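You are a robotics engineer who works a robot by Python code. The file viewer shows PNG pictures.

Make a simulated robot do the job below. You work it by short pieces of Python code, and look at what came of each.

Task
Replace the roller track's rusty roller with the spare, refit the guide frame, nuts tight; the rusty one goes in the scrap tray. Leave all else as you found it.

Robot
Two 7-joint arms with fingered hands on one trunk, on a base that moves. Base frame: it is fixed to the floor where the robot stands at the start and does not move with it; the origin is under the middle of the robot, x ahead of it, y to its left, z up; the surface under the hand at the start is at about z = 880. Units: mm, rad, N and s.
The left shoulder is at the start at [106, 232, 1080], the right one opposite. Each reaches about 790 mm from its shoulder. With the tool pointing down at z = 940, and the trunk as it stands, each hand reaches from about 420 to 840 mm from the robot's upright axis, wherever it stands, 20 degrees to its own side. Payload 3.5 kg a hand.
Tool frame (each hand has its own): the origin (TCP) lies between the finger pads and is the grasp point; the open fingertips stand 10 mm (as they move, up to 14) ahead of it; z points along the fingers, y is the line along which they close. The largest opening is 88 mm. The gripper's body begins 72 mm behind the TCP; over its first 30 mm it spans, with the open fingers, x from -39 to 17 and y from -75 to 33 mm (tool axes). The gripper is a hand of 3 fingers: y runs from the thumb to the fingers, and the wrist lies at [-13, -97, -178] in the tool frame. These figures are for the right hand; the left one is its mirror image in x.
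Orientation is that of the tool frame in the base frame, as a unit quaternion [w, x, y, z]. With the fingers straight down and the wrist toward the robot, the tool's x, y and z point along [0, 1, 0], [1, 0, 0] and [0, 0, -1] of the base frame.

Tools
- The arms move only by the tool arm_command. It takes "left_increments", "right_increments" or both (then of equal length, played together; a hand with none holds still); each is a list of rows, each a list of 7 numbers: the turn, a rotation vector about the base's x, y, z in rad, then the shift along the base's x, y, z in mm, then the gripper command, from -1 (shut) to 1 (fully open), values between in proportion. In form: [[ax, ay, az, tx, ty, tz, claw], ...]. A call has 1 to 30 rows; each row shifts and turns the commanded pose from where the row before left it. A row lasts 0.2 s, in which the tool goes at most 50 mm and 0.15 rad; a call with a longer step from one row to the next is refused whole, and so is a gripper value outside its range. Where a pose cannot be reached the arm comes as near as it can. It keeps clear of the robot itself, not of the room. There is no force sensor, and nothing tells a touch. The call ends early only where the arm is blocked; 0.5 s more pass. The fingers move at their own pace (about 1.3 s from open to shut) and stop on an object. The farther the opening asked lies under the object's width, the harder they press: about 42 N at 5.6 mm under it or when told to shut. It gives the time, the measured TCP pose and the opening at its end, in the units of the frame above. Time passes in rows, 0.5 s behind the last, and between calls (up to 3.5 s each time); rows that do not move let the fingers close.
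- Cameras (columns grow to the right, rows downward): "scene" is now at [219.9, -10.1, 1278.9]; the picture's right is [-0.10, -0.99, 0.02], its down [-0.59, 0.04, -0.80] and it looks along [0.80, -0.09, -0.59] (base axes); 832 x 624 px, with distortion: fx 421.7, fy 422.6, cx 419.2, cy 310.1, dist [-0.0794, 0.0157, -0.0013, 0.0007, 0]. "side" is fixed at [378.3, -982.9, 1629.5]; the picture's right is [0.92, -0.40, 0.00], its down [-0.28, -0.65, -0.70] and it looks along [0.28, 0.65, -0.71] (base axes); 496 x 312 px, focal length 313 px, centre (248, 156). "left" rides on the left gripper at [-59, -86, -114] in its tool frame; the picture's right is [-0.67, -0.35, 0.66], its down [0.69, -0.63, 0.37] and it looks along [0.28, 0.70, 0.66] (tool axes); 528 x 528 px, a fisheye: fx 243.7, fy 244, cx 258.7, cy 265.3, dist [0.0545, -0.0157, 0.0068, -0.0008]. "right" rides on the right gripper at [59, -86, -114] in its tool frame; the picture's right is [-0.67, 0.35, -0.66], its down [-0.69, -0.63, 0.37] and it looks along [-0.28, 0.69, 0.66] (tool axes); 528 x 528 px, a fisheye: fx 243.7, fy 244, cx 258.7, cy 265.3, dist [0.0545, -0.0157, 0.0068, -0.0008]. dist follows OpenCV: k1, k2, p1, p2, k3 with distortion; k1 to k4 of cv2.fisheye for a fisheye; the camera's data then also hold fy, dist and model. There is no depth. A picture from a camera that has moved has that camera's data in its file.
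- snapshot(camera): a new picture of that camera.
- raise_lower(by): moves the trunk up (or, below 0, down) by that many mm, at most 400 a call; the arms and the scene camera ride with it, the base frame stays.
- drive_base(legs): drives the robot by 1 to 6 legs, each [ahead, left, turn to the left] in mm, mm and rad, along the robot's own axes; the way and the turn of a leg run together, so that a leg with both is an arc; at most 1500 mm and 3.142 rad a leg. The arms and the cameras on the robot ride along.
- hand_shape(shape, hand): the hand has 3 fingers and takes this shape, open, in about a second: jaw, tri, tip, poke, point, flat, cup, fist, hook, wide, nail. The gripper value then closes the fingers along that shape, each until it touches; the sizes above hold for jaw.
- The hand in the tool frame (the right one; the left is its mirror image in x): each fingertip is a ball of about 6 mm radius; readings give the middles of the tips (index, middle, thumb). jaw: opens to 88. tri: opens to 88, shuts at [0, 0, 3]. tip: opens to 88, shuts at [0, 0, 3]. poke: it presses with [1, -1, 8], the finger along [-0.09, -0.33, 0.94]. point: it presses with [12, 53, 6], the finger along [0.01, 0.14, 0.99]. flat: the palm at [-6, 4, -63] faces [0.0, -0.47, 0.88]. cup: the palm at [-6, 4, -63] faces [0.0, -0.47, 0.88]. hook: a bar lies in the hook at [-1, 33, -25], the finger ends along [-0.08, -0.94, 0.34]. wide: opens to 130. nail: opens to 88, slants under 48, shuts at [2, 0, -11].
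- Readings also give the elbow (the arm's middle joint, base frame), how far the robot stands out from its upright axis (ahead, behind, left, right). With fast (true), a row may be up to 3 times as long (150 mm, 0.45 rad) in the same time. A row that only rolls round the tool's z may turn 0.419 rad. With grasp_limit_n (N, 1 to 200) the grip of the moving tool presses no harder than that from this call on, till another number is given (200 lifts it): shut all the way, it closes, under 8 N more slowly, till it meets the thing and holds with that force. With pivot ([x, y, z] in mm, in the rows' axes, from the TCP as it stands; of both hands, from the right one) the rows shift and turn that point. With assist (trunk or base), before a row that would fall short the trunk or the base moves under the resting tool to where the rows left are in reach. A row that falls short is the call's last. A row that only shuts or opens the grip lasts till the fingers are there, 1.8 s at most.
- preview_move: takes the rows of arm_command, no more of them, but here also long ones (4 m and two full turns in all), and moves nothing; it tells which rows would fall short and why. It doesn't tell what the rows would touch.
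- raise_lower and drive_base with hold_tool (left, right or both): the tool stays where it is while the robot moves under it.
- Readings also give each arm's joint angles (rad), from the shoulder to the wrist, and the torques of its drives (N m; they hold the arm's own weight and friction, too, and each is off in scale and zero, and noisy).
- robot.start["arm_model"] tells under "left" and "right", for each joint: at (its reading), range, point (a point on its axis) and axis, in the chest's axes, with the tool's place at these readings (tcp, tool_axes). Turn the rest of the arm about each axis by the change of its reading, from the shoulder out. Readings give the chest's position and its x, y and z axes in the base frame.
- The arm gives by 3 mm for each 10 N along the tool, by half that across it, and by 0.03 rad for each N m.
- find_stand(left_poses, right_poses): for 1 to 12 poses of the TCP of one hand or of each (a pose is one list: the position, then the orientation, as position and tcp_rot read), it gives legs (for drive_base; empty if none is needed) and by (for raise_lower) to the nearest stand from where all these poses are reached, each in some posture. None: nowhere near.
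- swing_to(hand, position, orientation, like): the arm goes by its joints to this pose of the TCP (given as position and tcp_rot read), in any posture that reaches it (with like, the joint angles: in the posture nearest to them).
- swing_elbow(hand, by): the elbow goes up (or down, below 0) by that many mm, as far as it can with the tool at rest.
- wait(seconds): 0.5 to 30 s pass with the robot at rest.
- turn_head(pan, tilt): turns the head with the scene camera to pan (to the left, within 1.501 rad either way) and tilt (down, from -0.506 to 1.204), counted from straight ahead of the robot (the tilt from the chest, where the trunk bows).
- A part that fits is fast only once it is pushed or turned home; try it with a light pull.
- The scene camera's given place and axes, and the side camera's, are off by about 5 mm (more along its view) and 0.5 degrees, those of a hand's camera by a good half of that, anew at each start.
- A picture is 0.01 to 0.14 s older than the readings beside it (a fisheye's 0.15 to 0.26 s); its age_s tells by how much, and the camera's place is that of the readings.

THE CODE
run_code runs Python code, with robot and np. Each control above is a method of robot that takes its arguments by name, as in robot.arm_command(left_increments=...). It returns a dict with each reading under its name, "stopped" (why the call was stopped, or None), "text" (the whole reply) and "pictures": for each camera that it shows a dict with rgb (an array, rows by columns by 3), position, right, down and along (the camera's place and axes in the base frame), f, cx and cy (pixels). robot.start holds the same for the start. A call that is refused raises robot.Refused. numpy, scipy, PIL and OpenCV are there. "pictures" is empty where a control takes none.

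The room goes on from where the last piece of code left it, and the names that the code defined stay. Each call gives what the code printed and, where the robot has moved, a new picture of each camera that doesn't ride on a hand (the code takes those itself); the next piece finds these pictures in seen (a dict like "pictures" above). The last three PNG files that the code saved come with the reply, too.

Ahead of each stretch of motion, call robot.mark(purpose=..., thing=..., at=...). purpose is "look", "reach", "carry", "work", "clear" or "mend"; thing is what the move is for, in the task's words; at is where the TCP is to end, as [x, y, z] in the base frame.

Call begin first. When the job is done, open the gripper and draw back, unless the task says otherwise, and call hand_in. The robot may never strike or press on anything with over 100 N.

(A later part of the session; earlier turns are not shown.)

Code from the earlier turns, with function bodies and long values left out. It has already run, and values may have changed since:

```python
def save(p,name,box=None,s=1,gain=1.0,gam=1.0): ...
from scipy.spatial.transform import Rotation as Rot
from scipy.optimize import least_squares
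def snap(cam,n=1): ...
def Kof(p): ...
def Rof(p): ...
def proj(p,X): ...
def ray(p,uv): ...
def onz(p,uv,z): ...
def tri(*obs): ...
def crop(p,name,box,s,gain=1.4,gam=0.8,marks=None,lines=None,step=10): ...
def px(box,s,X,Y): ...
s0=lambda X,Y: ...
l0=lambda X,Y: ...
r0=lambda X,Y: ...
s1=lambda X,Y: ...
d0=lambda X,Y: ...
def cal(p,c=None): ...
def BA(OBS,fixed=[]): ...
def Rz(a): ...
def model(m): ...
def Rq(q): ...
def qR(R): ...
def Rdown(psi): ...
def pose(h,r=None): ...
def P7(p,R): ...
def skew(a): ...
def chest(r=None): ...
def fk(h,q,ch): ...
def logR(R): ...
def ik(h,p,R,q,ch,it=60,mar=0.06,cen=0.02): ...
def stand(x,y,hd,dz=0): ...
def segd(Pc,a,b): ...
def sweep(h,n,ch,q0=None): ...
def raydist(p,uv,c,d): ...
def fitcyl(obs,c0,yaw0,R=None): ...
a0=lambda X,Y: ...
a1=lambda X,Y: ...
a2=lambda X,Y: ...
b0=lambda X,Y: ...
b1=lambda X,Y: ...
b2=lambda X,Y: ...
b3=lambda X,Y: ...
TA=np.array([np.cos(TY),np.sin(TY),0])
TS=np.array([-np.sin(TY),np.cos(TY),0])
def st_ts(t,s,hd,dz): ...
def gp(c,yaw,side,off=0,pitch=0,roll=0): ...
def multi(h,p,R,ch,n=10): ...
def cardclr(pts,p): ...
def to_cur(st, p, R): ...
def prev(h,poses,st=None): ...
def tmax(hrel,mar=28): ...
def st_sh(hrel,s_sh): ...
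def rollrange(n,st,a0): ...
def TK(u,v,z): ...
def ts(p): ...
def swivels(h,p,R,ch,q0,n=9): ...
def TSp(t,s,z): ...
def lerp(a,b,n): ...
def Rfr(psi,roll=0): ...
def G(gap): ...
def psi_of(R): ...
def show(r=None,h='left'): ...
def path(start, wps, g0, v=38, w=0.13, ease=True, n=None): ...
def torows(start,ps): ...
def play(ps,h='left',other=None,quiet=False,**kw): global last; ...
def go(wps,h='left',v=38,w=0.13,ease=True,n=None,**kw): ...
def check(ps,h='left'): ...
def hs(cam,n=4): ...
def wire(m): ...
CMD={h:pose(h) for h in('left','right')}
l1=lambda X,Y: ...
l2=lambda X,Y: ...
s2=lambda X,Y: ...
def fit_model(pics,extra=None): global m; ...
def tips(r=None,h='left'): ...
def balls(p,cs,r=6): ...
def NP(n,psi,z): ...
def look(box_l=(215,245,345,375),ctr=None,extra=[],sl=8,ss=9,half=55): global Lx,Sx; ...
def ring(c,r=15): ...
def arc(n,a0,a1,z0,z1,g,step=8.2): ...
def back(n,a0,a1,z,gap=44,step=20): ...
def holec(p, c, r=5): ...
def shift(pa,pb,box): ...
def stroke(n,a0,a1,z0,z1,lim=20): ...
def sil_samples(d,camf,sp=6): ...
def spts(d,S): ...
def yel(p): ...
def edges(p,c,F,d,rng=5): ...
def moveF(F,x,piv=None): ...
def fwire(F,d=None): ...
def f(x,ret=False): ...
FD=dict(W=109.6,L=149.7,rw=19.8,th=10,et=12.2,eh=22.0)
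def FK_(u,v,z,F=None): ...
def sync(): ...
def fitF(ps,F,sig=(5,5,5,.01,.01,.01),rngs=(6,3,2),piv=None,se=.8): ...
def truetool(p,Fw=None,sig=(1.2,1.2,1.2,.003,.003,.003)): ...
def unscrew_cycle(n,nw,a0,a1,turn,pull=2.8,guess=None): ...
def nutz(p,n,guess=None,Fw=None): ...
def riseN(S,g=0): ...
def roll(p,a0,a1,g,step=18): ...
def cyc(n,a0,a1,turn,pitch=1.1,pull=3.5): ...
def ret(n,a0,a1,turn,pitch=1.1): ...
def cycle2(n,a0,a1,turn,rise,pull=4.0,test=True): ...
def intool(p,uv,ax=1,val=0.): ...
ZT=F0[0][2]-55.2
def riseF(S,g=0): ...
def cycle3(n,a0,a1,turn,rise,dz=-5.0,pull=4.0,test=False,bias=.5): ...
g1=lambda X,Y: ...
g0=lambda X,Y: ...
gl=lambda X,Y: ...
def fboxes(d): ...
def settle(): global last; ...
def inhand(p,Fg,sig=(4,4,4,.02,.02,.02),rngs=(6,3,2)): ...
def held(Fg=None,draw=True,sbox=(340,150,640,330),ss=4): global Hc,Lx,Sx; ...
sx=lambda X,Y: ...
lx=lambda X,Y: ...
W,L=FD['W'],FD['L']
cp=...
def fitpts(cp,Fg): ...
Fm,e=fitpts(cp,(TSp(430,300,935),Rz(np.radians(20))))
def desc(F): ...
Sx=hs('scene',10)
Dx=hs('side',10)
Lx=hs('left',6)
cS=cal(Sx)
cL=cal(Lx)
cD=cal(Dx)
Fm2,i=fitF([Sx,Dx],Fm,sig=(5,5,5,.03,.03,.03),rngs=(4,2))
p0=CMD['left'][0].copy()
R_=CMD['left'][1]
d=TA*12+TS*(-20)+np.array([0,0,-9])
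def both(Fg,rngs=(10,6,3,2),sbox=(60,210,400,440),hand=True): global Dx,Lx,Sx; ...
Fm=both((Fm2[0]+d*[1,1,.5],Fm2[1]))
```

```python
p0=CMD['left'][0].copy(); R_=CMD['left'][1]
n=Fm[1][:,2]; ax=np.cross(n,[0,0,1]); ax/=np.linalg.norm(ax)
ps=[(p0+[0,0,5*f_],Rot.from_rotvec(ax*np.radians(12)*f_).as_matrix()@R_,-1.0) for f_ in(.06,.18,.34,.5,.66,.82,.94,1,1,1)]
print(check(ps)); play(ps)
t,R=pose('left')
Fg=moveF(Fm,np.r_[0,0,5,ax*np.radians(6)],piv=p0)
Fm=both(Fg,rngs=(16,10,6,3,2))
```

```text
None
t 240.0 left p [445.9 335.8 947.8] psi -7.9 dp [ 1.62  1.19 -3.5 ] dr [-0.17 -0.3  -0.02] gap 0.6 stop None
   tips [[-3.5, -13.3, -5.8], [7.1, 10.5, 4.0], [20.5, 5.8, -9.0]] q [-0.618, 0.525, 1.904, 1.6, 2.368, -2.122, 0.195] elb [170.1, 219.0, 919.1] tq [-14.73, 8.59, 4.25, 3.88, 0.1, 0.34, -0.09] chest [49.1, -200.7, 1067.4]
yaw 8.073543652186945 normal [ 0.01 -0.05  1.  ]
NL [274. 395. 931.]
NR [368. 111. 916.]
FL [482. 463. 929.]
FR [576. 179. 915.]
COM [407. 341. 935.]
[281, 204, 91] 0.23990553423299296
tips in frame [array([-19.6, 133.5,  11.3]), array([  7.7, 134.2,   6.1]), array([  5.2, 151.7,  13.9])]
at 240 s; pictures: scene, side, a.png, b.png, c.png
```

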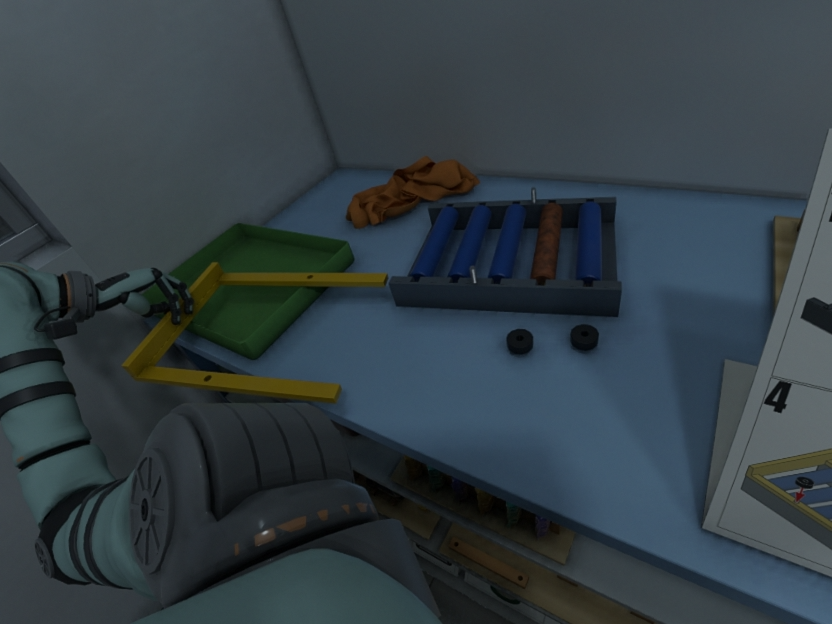

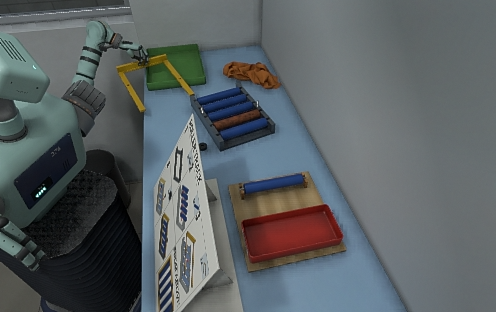

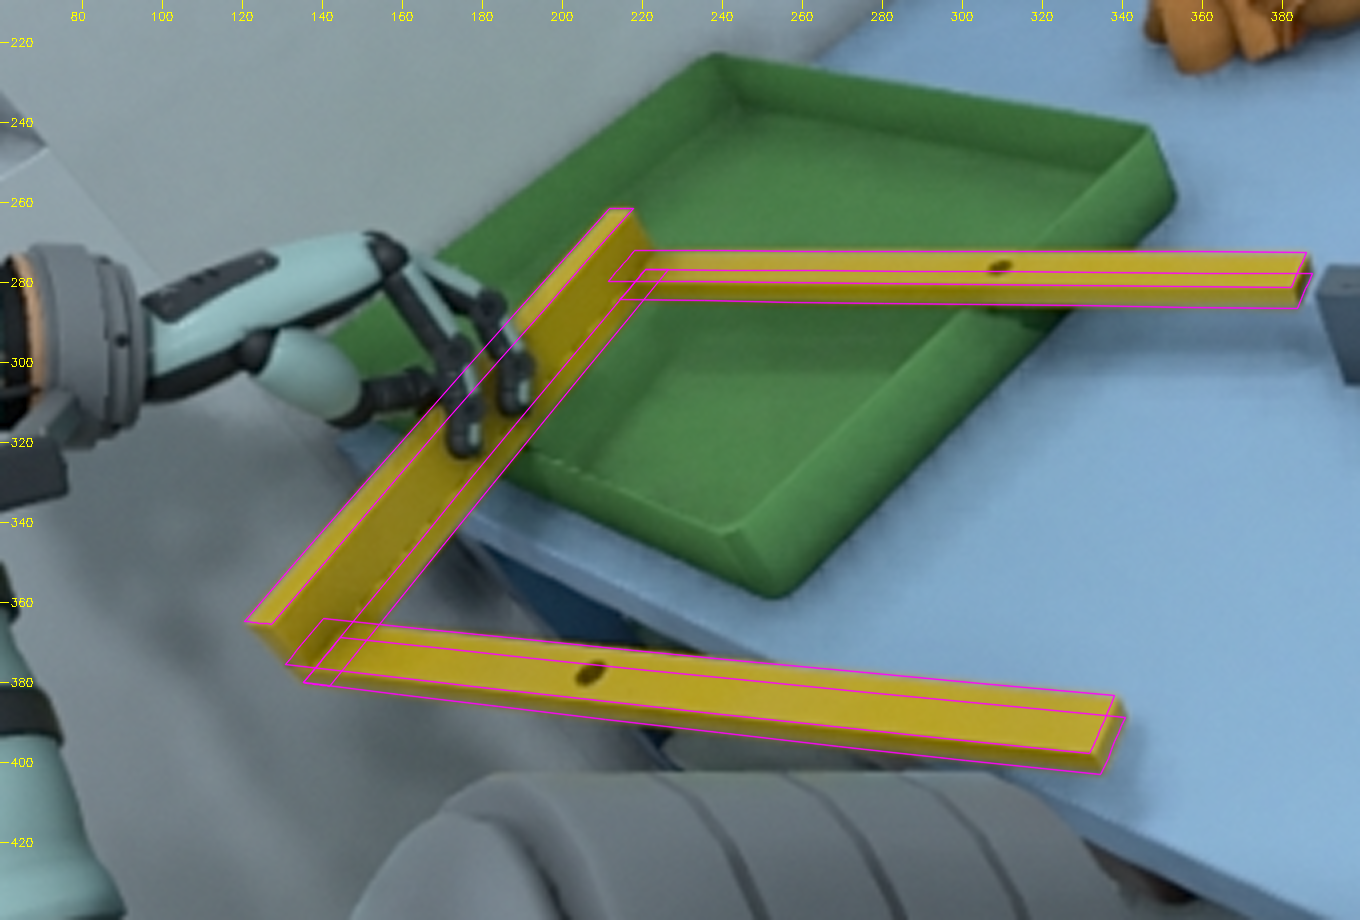

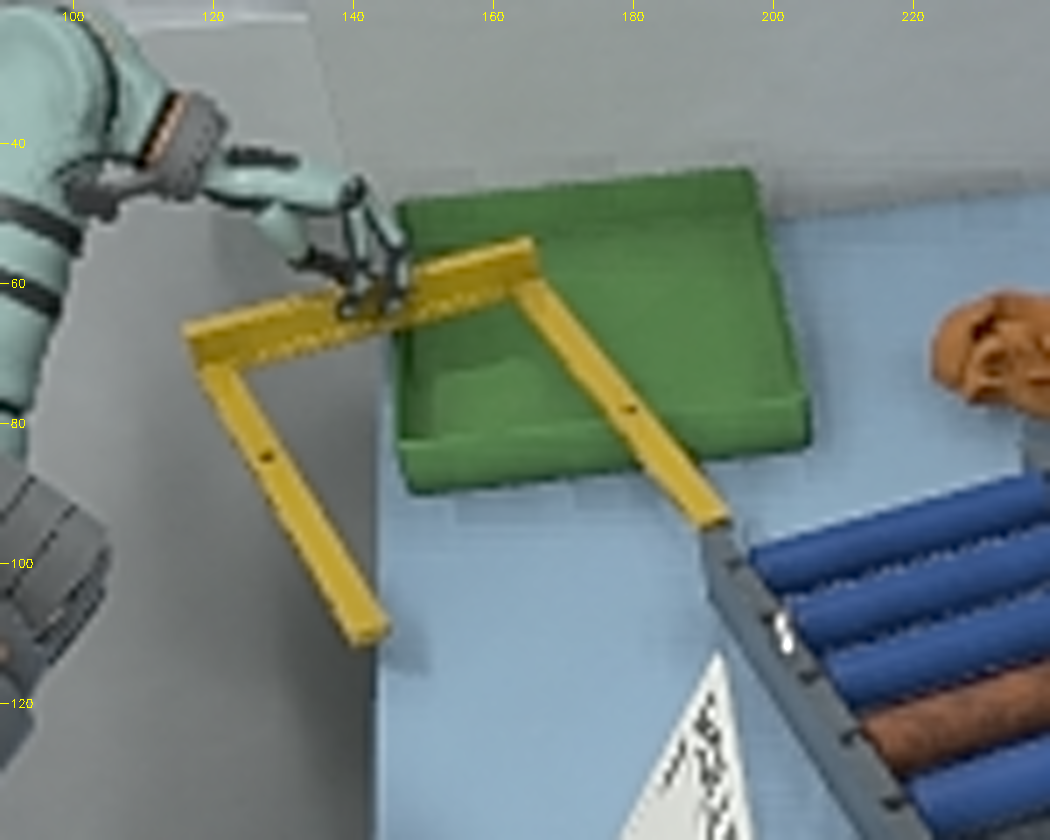

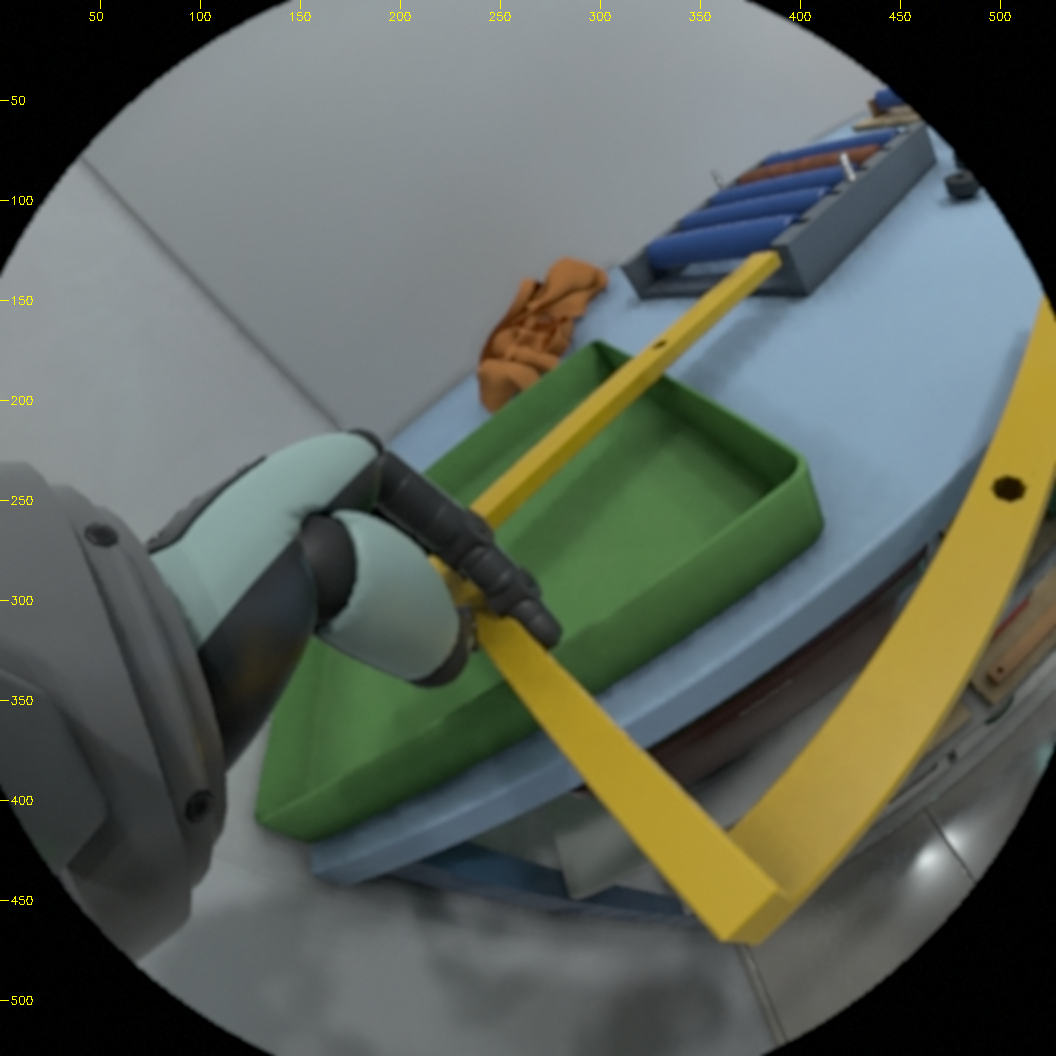

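```python
p0=CMD['left'][0].copy(); R_=CMD['left'][1]; d=TA*82+TS*(-4)+np.array([0,0,1.5])
wt=np.array([.3,.7,1,1,1,1,1,1,1,1,.7,.3]); ps=[(p0+d*f_,R_,-1.0) for f_ in np.cumsum(wt)/wt.sum()]; ps+=[ps[-1]]*2
robot.mark(purpose='mend',thing='guide frame: rest it on the green tray',at=[float(x) for x in p0+d])
print(check(ps)); play(ps)
Fm=both((Fm[0]+d,Fm[1]),rngs=(12,8,5,3,2),sbox=(120,190,460,420))
```

```text
None
t 242.9 left p [526.  316.7 951.3] psi -7.9 dp [ 1.73  0.54 -1.5 ] dr [0.03 0.18 0.03] gap 0.5 stop None
   tips [[-3.0, -15.7, -7.1], [7.2, 10.0, 4.5], [22.1, 7.8, -8.7]] q [-0.517, 0.681, 1.813, 1.573, 2.19, -2.033, 0.241] elb [227.4, 226.3, 921.3] tq [-11.22, 9.68, 3.99, 3.91, 0.09, 0.53, 0.04] chest [50.6, -200.9, 1063.4]
yaw 6.175418908402393 normal [ 0.02 -0.06  1.  ]
NL [353. 393. 933.]
NR [437. 106. 914.]
FL [564. 455. 931.]
FR [648. 168. 912.]
COM [485. 335. 936.]
[280, 180, 121] 0.21875130562131895
tips in frame [array([-19.7, 134.5,  13.6]), array([  9.6, 134.8,   7.1]), array([  9.3, 153.1,  15.2])]
at 243 s; pictures: scene, side, a.png, b.png, c.png
```

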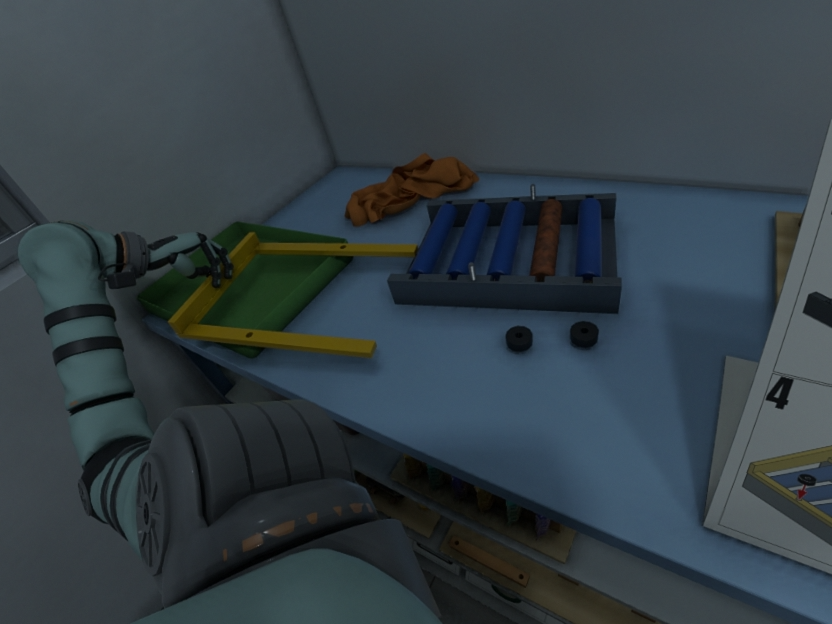

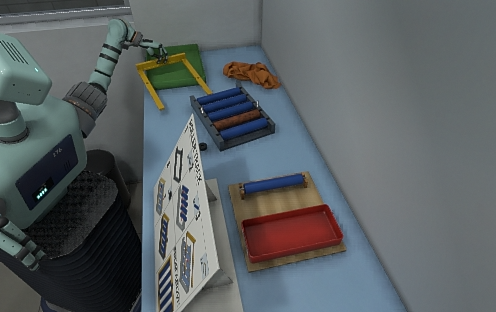

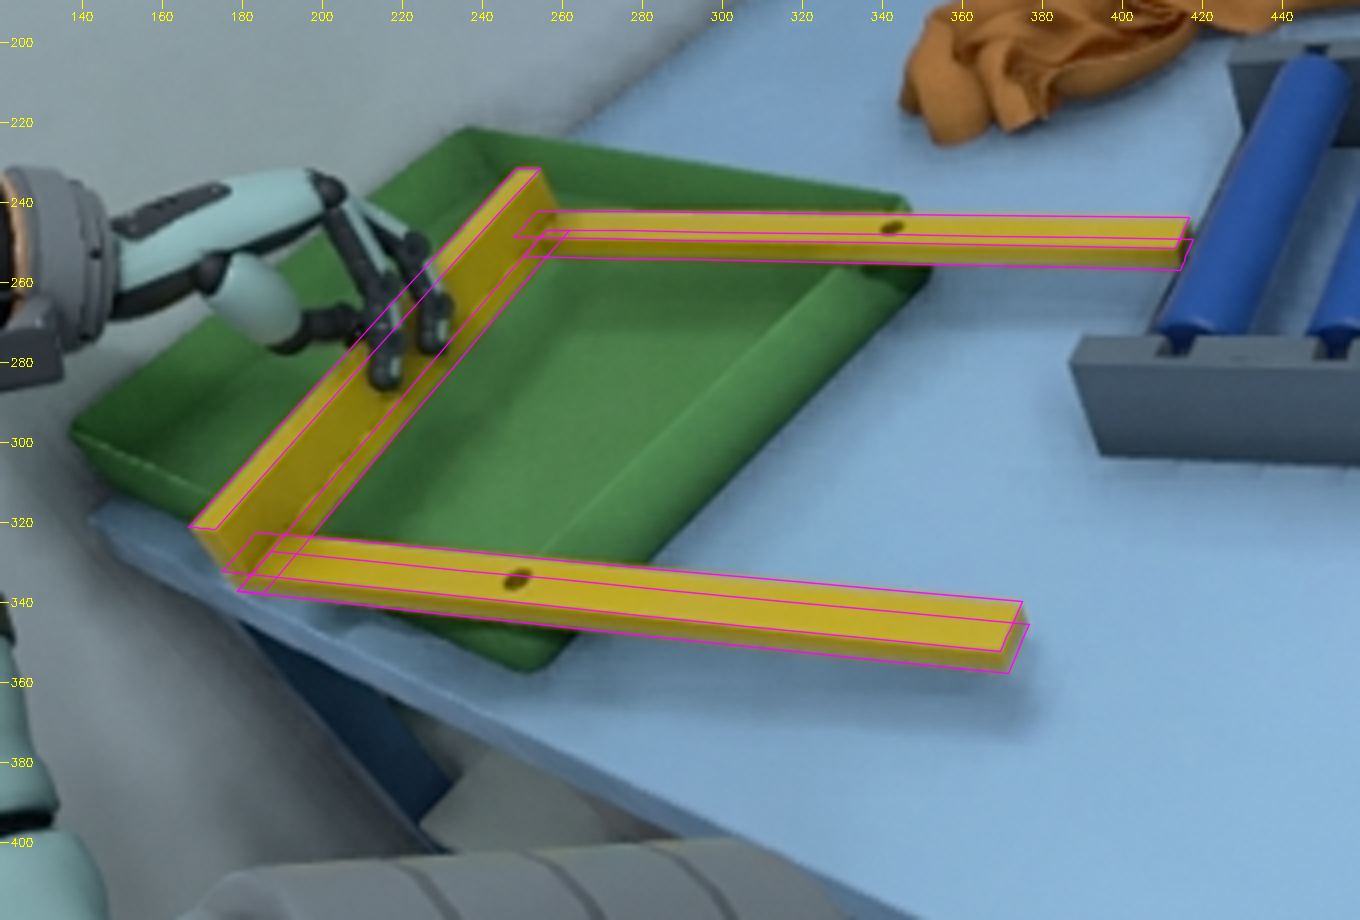

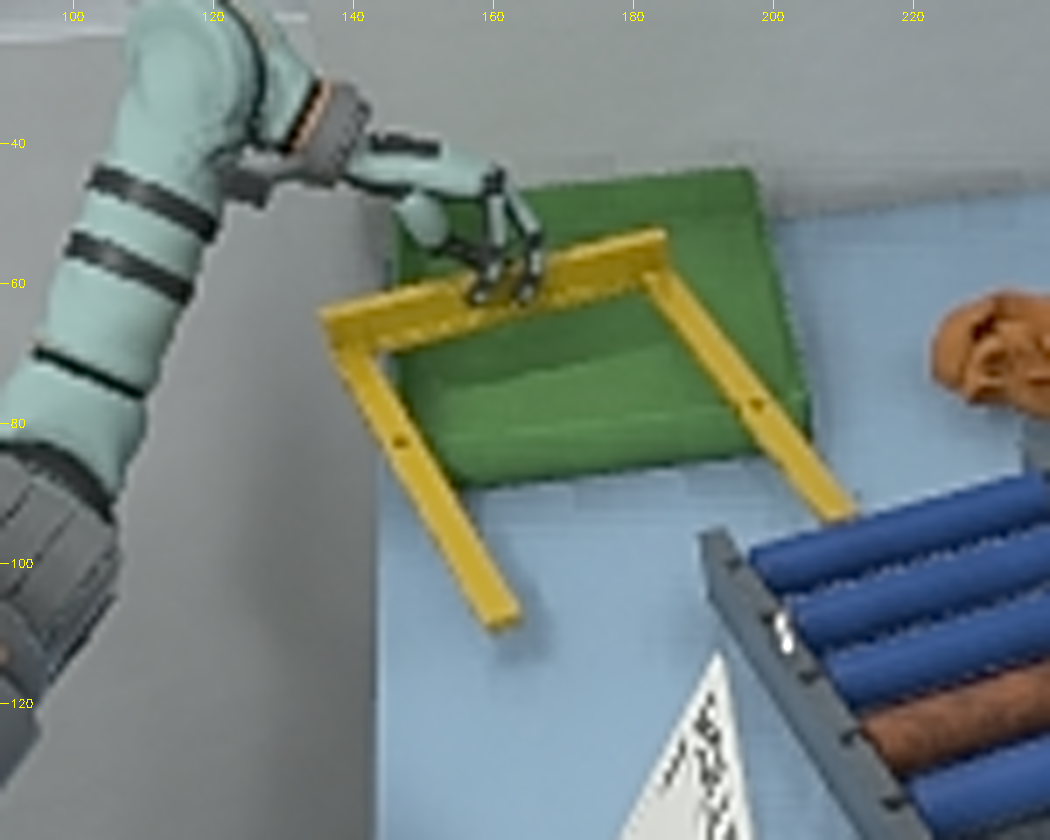

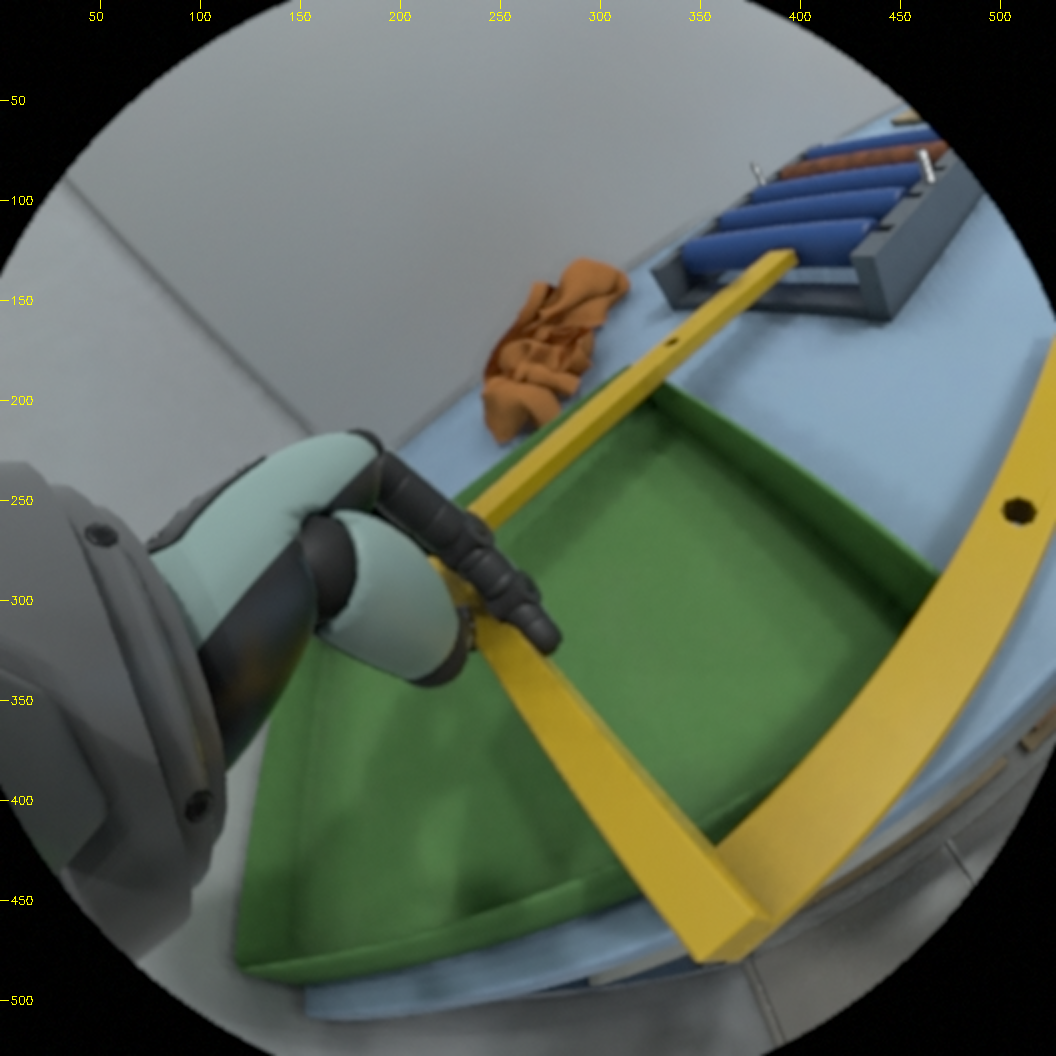

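```python
import inspect
Sx=hs('scene',5); Dx=hs('side',5); Lx=hs('left',3)
crop(cal(Sx),'a.png',(0,0,832,624),1.5,1.6,step=50,lines=fwire(Fm)); crop(cal(Dx),'b.png',(0,0,496,312),2.5,1.2,step=50); crop(cal(Lx),'c.png',(0,0,528,528),2,1.2,step=50)
show(); desc(Fm); print(CMD['left'])
```

```text
t 242.9 left p [526.  316.7 951.3] psi -7.9 dp [ 1.73  0.54 -1.5 ] dr [0.03 0.18 0.03] gap 0.5 stop None
   tips [[-3.0, -15.7, -7.1], [7.2, 10.0, 4.5], [22.1, 7.8, -8.7]] q [-0.517, 0.681, 1.813, 1.573, 2.19, -2.033, 0.241] elb [227.4, 226.3, 921.3] tq [-11.22, 9.68, 3.99, 3.91, 0.09, 0.53, 0.04] chest [50.6, -200.9, 1063.4]
yaw 6.175418908402393 normal [ 0.02 -0.06  1.  ]
NL [353. 393. 933.]
NR [437. 106. 914.]
FL [564. 455. 931.]
FR [648. 168. 912.]
COM [485. 335. 936.]
(array([524.27, 316.16, 952.8 ]), array([[ 0.18,  0.96,  0.21],
       [ 0.97, -0.13, -0.22],
       [-0.18,  0.25, -0.95]]))
at 243 s; pictures: a.png, b.png, c.png
```

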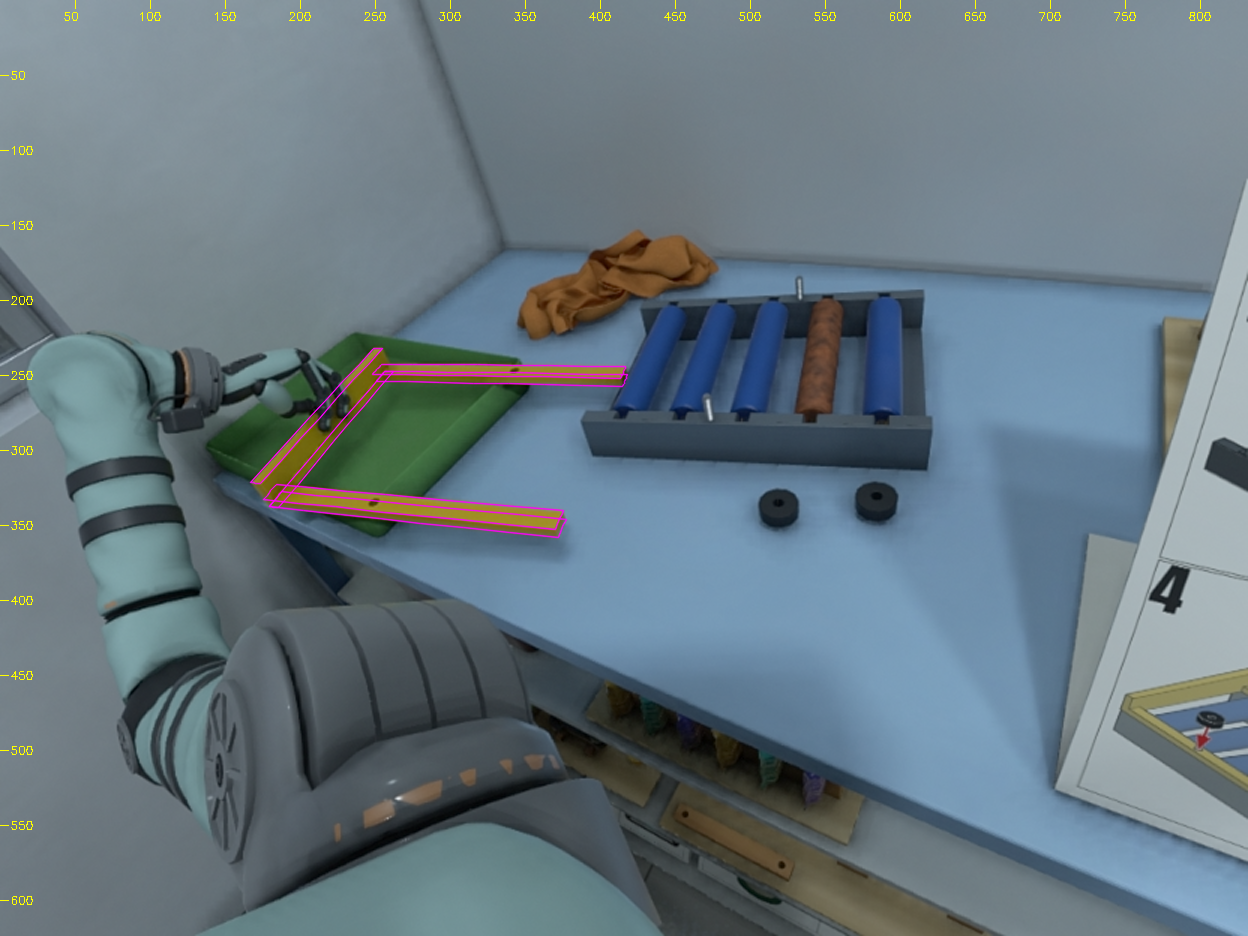

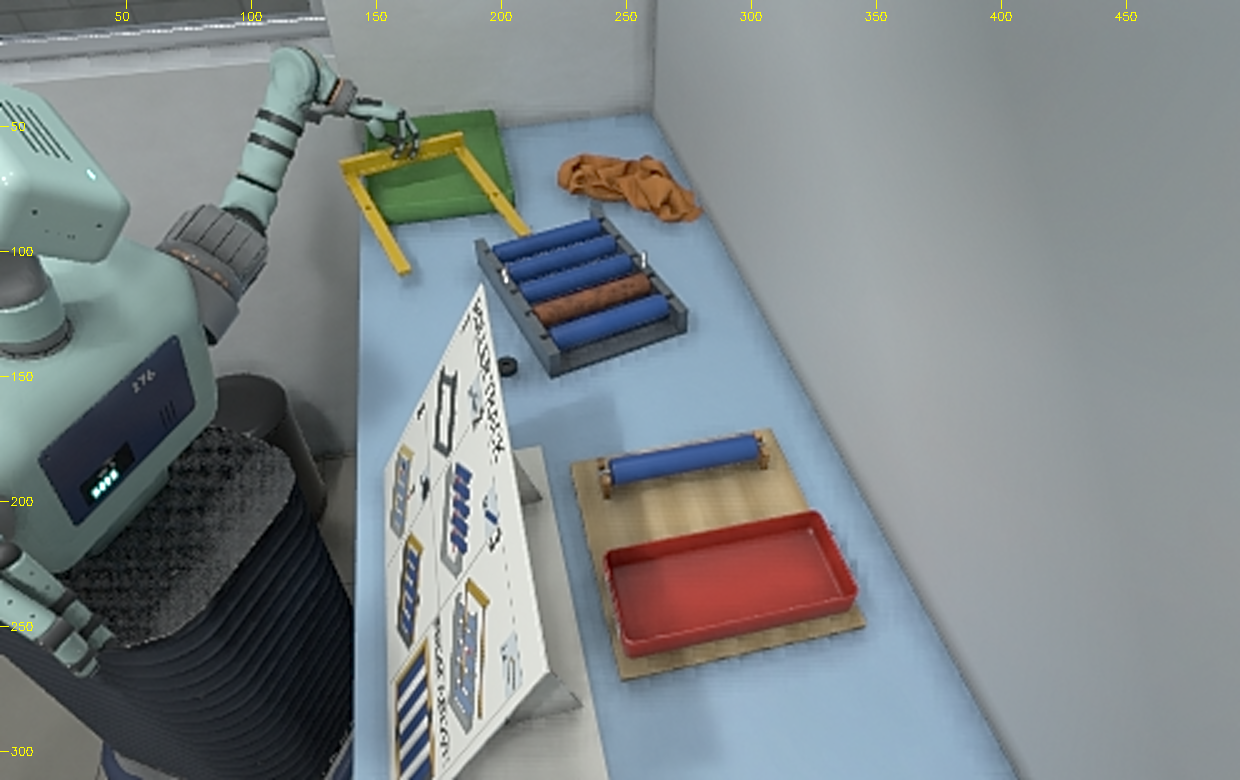

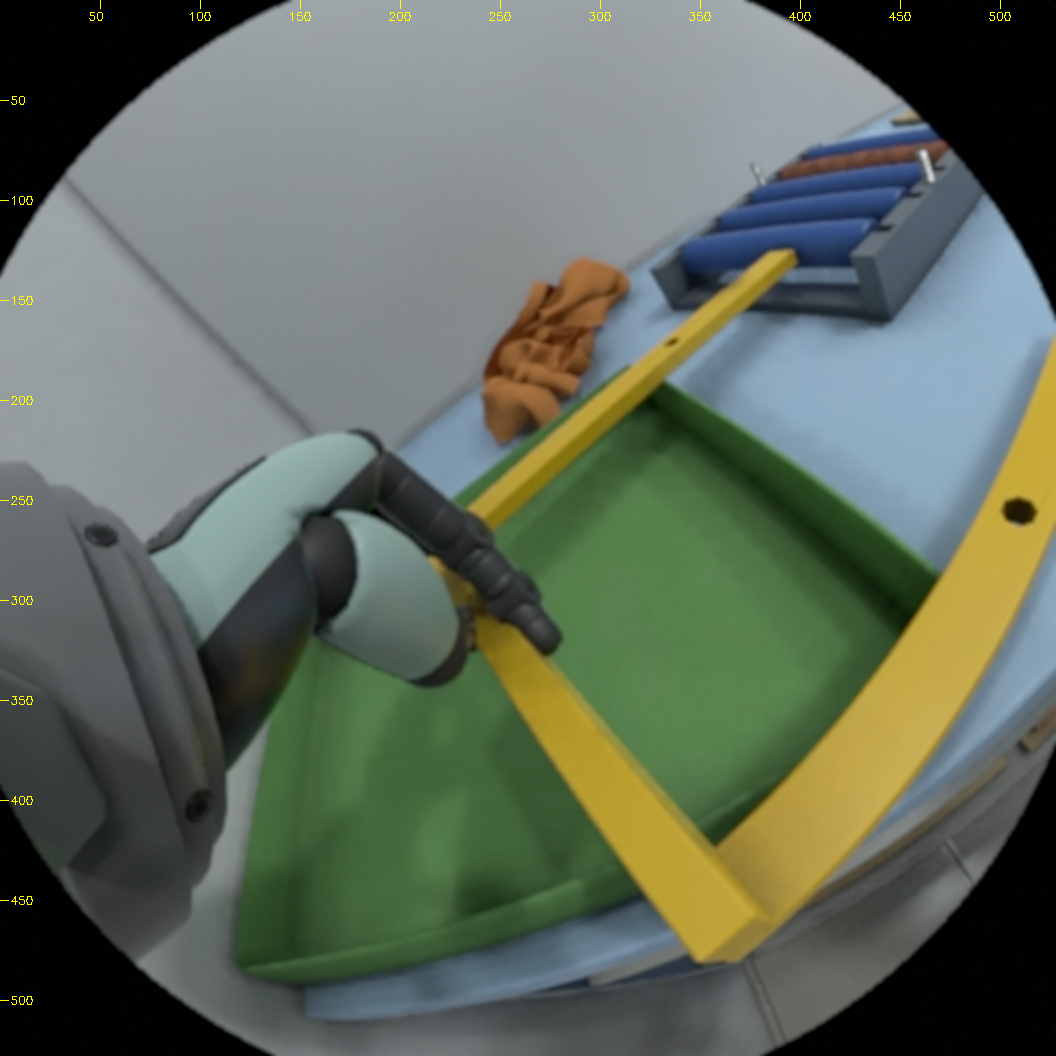

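```python
n_=Fm[1][:,2]; ax=np.cross(n_,[0,0,1]); Rl=Rot.from_rotvec(ax/np.linalg.norm(ax)*np.arcsin(np.linalg.norm(ax))).as_matrix()
p0,R0_=CMD['left']
pr,_=pose('left')
Fn=(pr+Rl@(Fm[0]-pr),Rl@Fm[1]); dz=920.5-FK_(0,0,-10,Fn)[2]; print(dz,np.degrees(np.linalg.norm(ax)))
tgt=p0+[0,0,dz]
robot.mark(purpose='carry',thing='guide frame',at=[float(x) for x in tgt])
go([(tgt,Rl@R0_,-1)],n=5); settle()
Fm=both((Fn[0]+[0,0,dz],Fn[1]))
```

```text
-10.408152667634681 3.6639180358325096
t 244.4 left p [526.2 316.8 940.4] psi -7.3 dp [ 1.93  0.64 -1.99] dr [ 0.2  -0.12 -0.15] gap 0.5 stop None
   tips [[-3.0, -15.7, -7.1], [7.2, 10.0, 4.5], [22.1, 7.8, -8.7]] q [-0.471, 0.668, 1.82, 1.536, 2.206, -2.054, 0.234] elb [231.4, 220.9, 908.4] tq [-11.12, 10.12, 2.97, 3.89, 0.0, 0.34, -0.01] chest [49.0, -200.0, 1065.2]
yaw 6.117877702239916 normal [0.   0.01 1.  ]
NL [355. 393. 921.]
NR [439. 105. 923.]
FL [565. 454. 920.]
FR [649. 167. 922.]
COM [486. 335. 931.]
[282, 189, 106] 0.20590100787572185
tips in frame [array([-20.3, 133.9,  12.7]), array([  9. , 134.2,   6.5]), array([  8.6, 152.4,  14.8])]
at 245 s; pictures: scene, side, a.png, b.png, c.png
```

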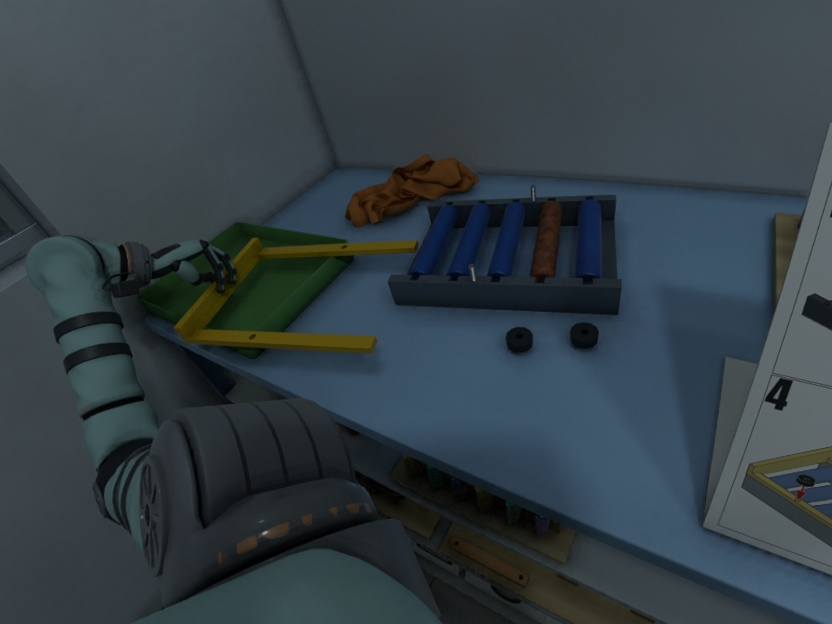

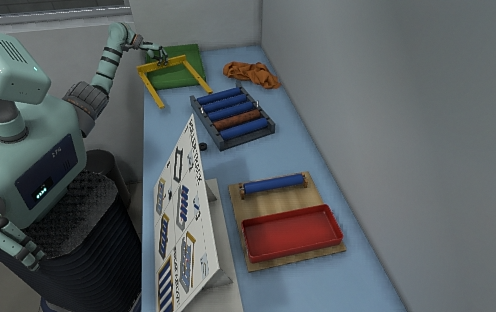

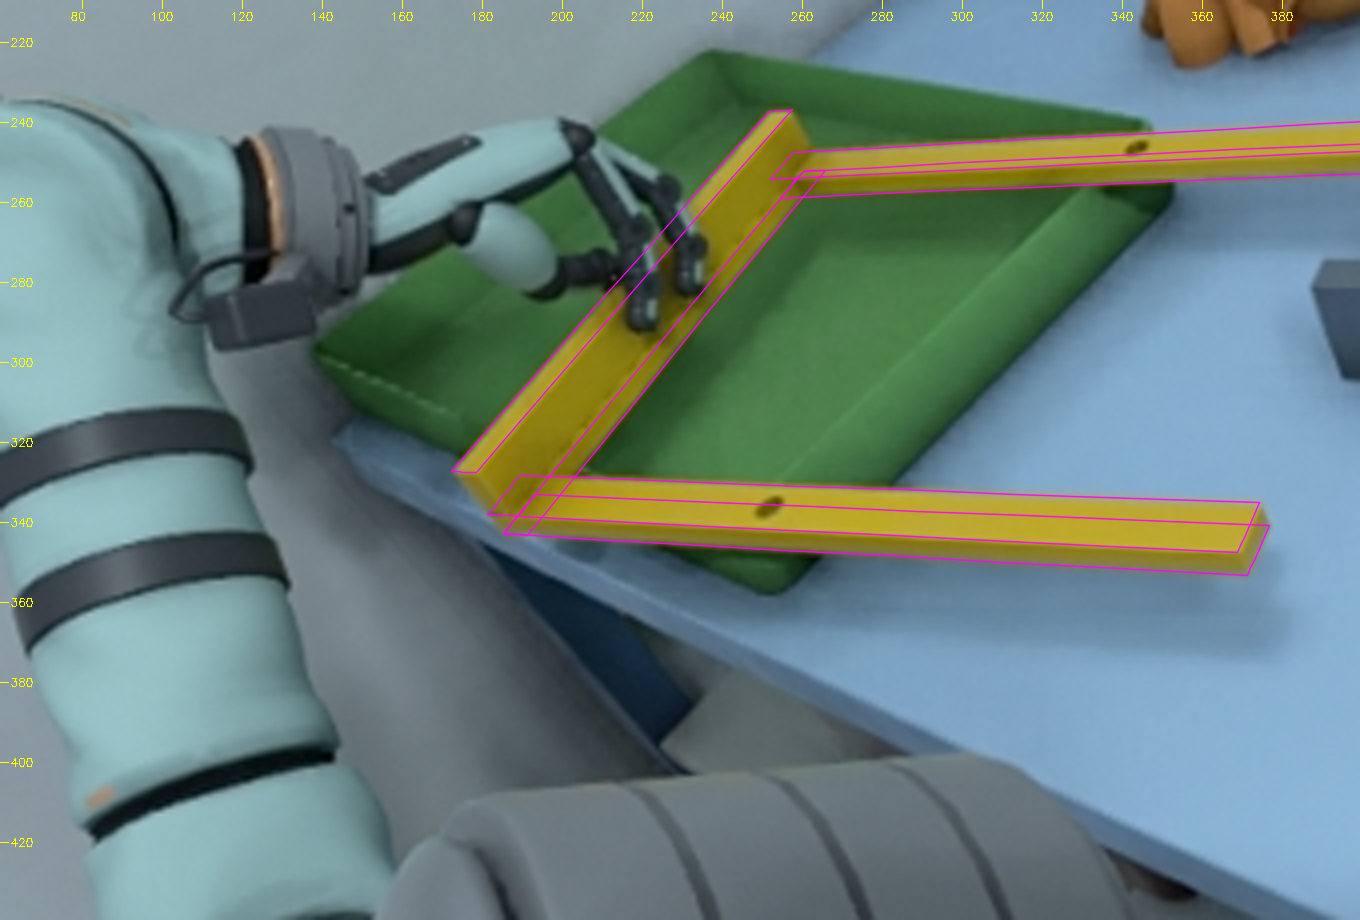

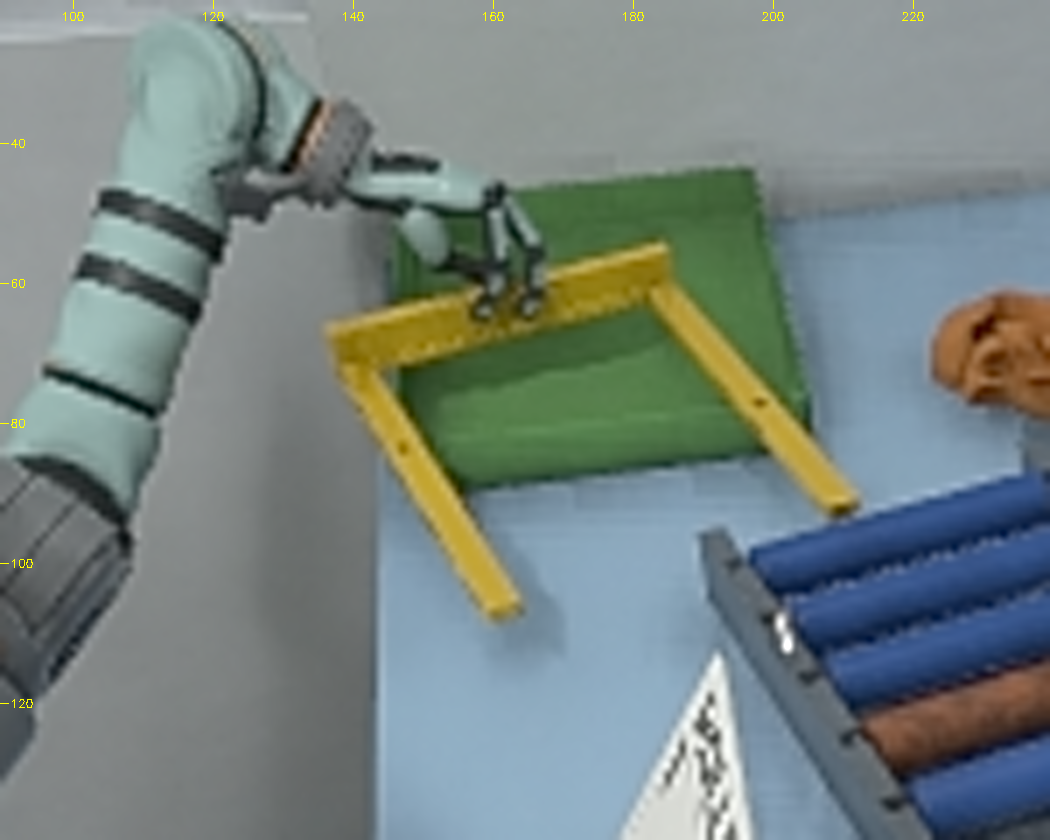

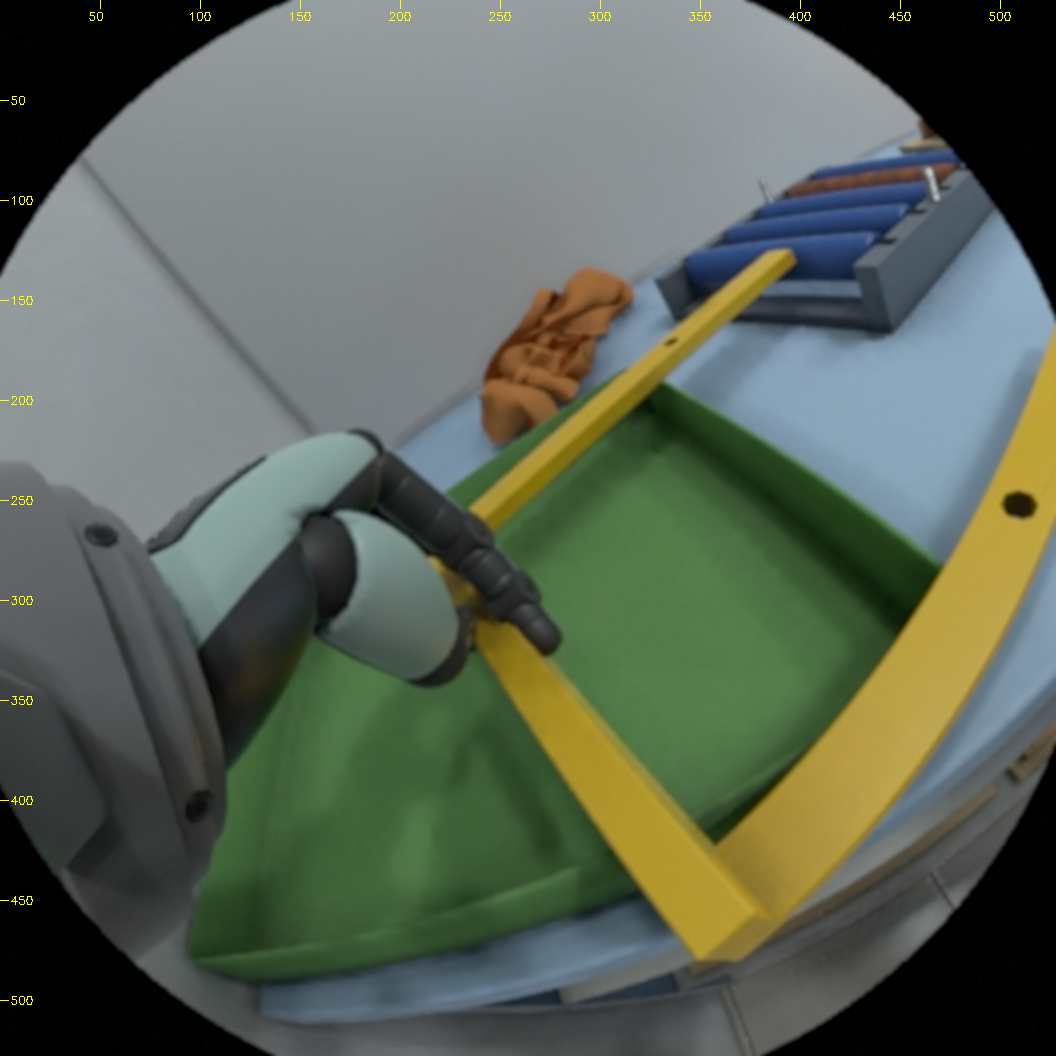

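```python
p0,R0_=CMD['left']
robot.mark(purpose='mend',thing='guide frame',at=[float(x) for x in p0+[0,0,-1]])
play([(p0+[0,0,-1],R0_,-1)]+[(p0+[0,0,-1],R0_,-1)]*2,grasp_limit_n=18); 
Fm=both(Fm,rngs=(14,10,6,3,2))
```

```text
t 245.9 left p [527.1 319.6 939.4] psi -7.1 dp [ 2.83  3.44 -1.99] dr [0.22 0.4  0.03] gap 0.0 stop None
   tips [[-3.5, -10.9, -4.0], [6.9, 10.3, 4.7], [21.9, 5.7, -6.7]] q [-0.475, 0.67, 1.819, 1.532, 2.203, -2.054, 0.234] elb [232.5, 224.5, 908.5] tq [-11.28, 9.66, 2.97, 3.61, 0.03, 0.26, -0.17] chest [49.1, -200.0, 1065.2]
yaw 13.0207950292973 normal [0.03 0.05 1.  ]
NL [357. 379. 923.]
NR [476. 104. 935.]
FL [559. 465. 914.]
FR [677. 190. 926.]
COM [495. 337. 932.]
[280, 181, 12] 0.150614555963233
tips in frame [array([-14.6, 136.1,  11.8]), array([ 10.2, 135.7,   7.7]), array([ 10. , 153.9,  14.4])]
at 246 s; pictures: scene, side, a.png, b.png, c.png
```

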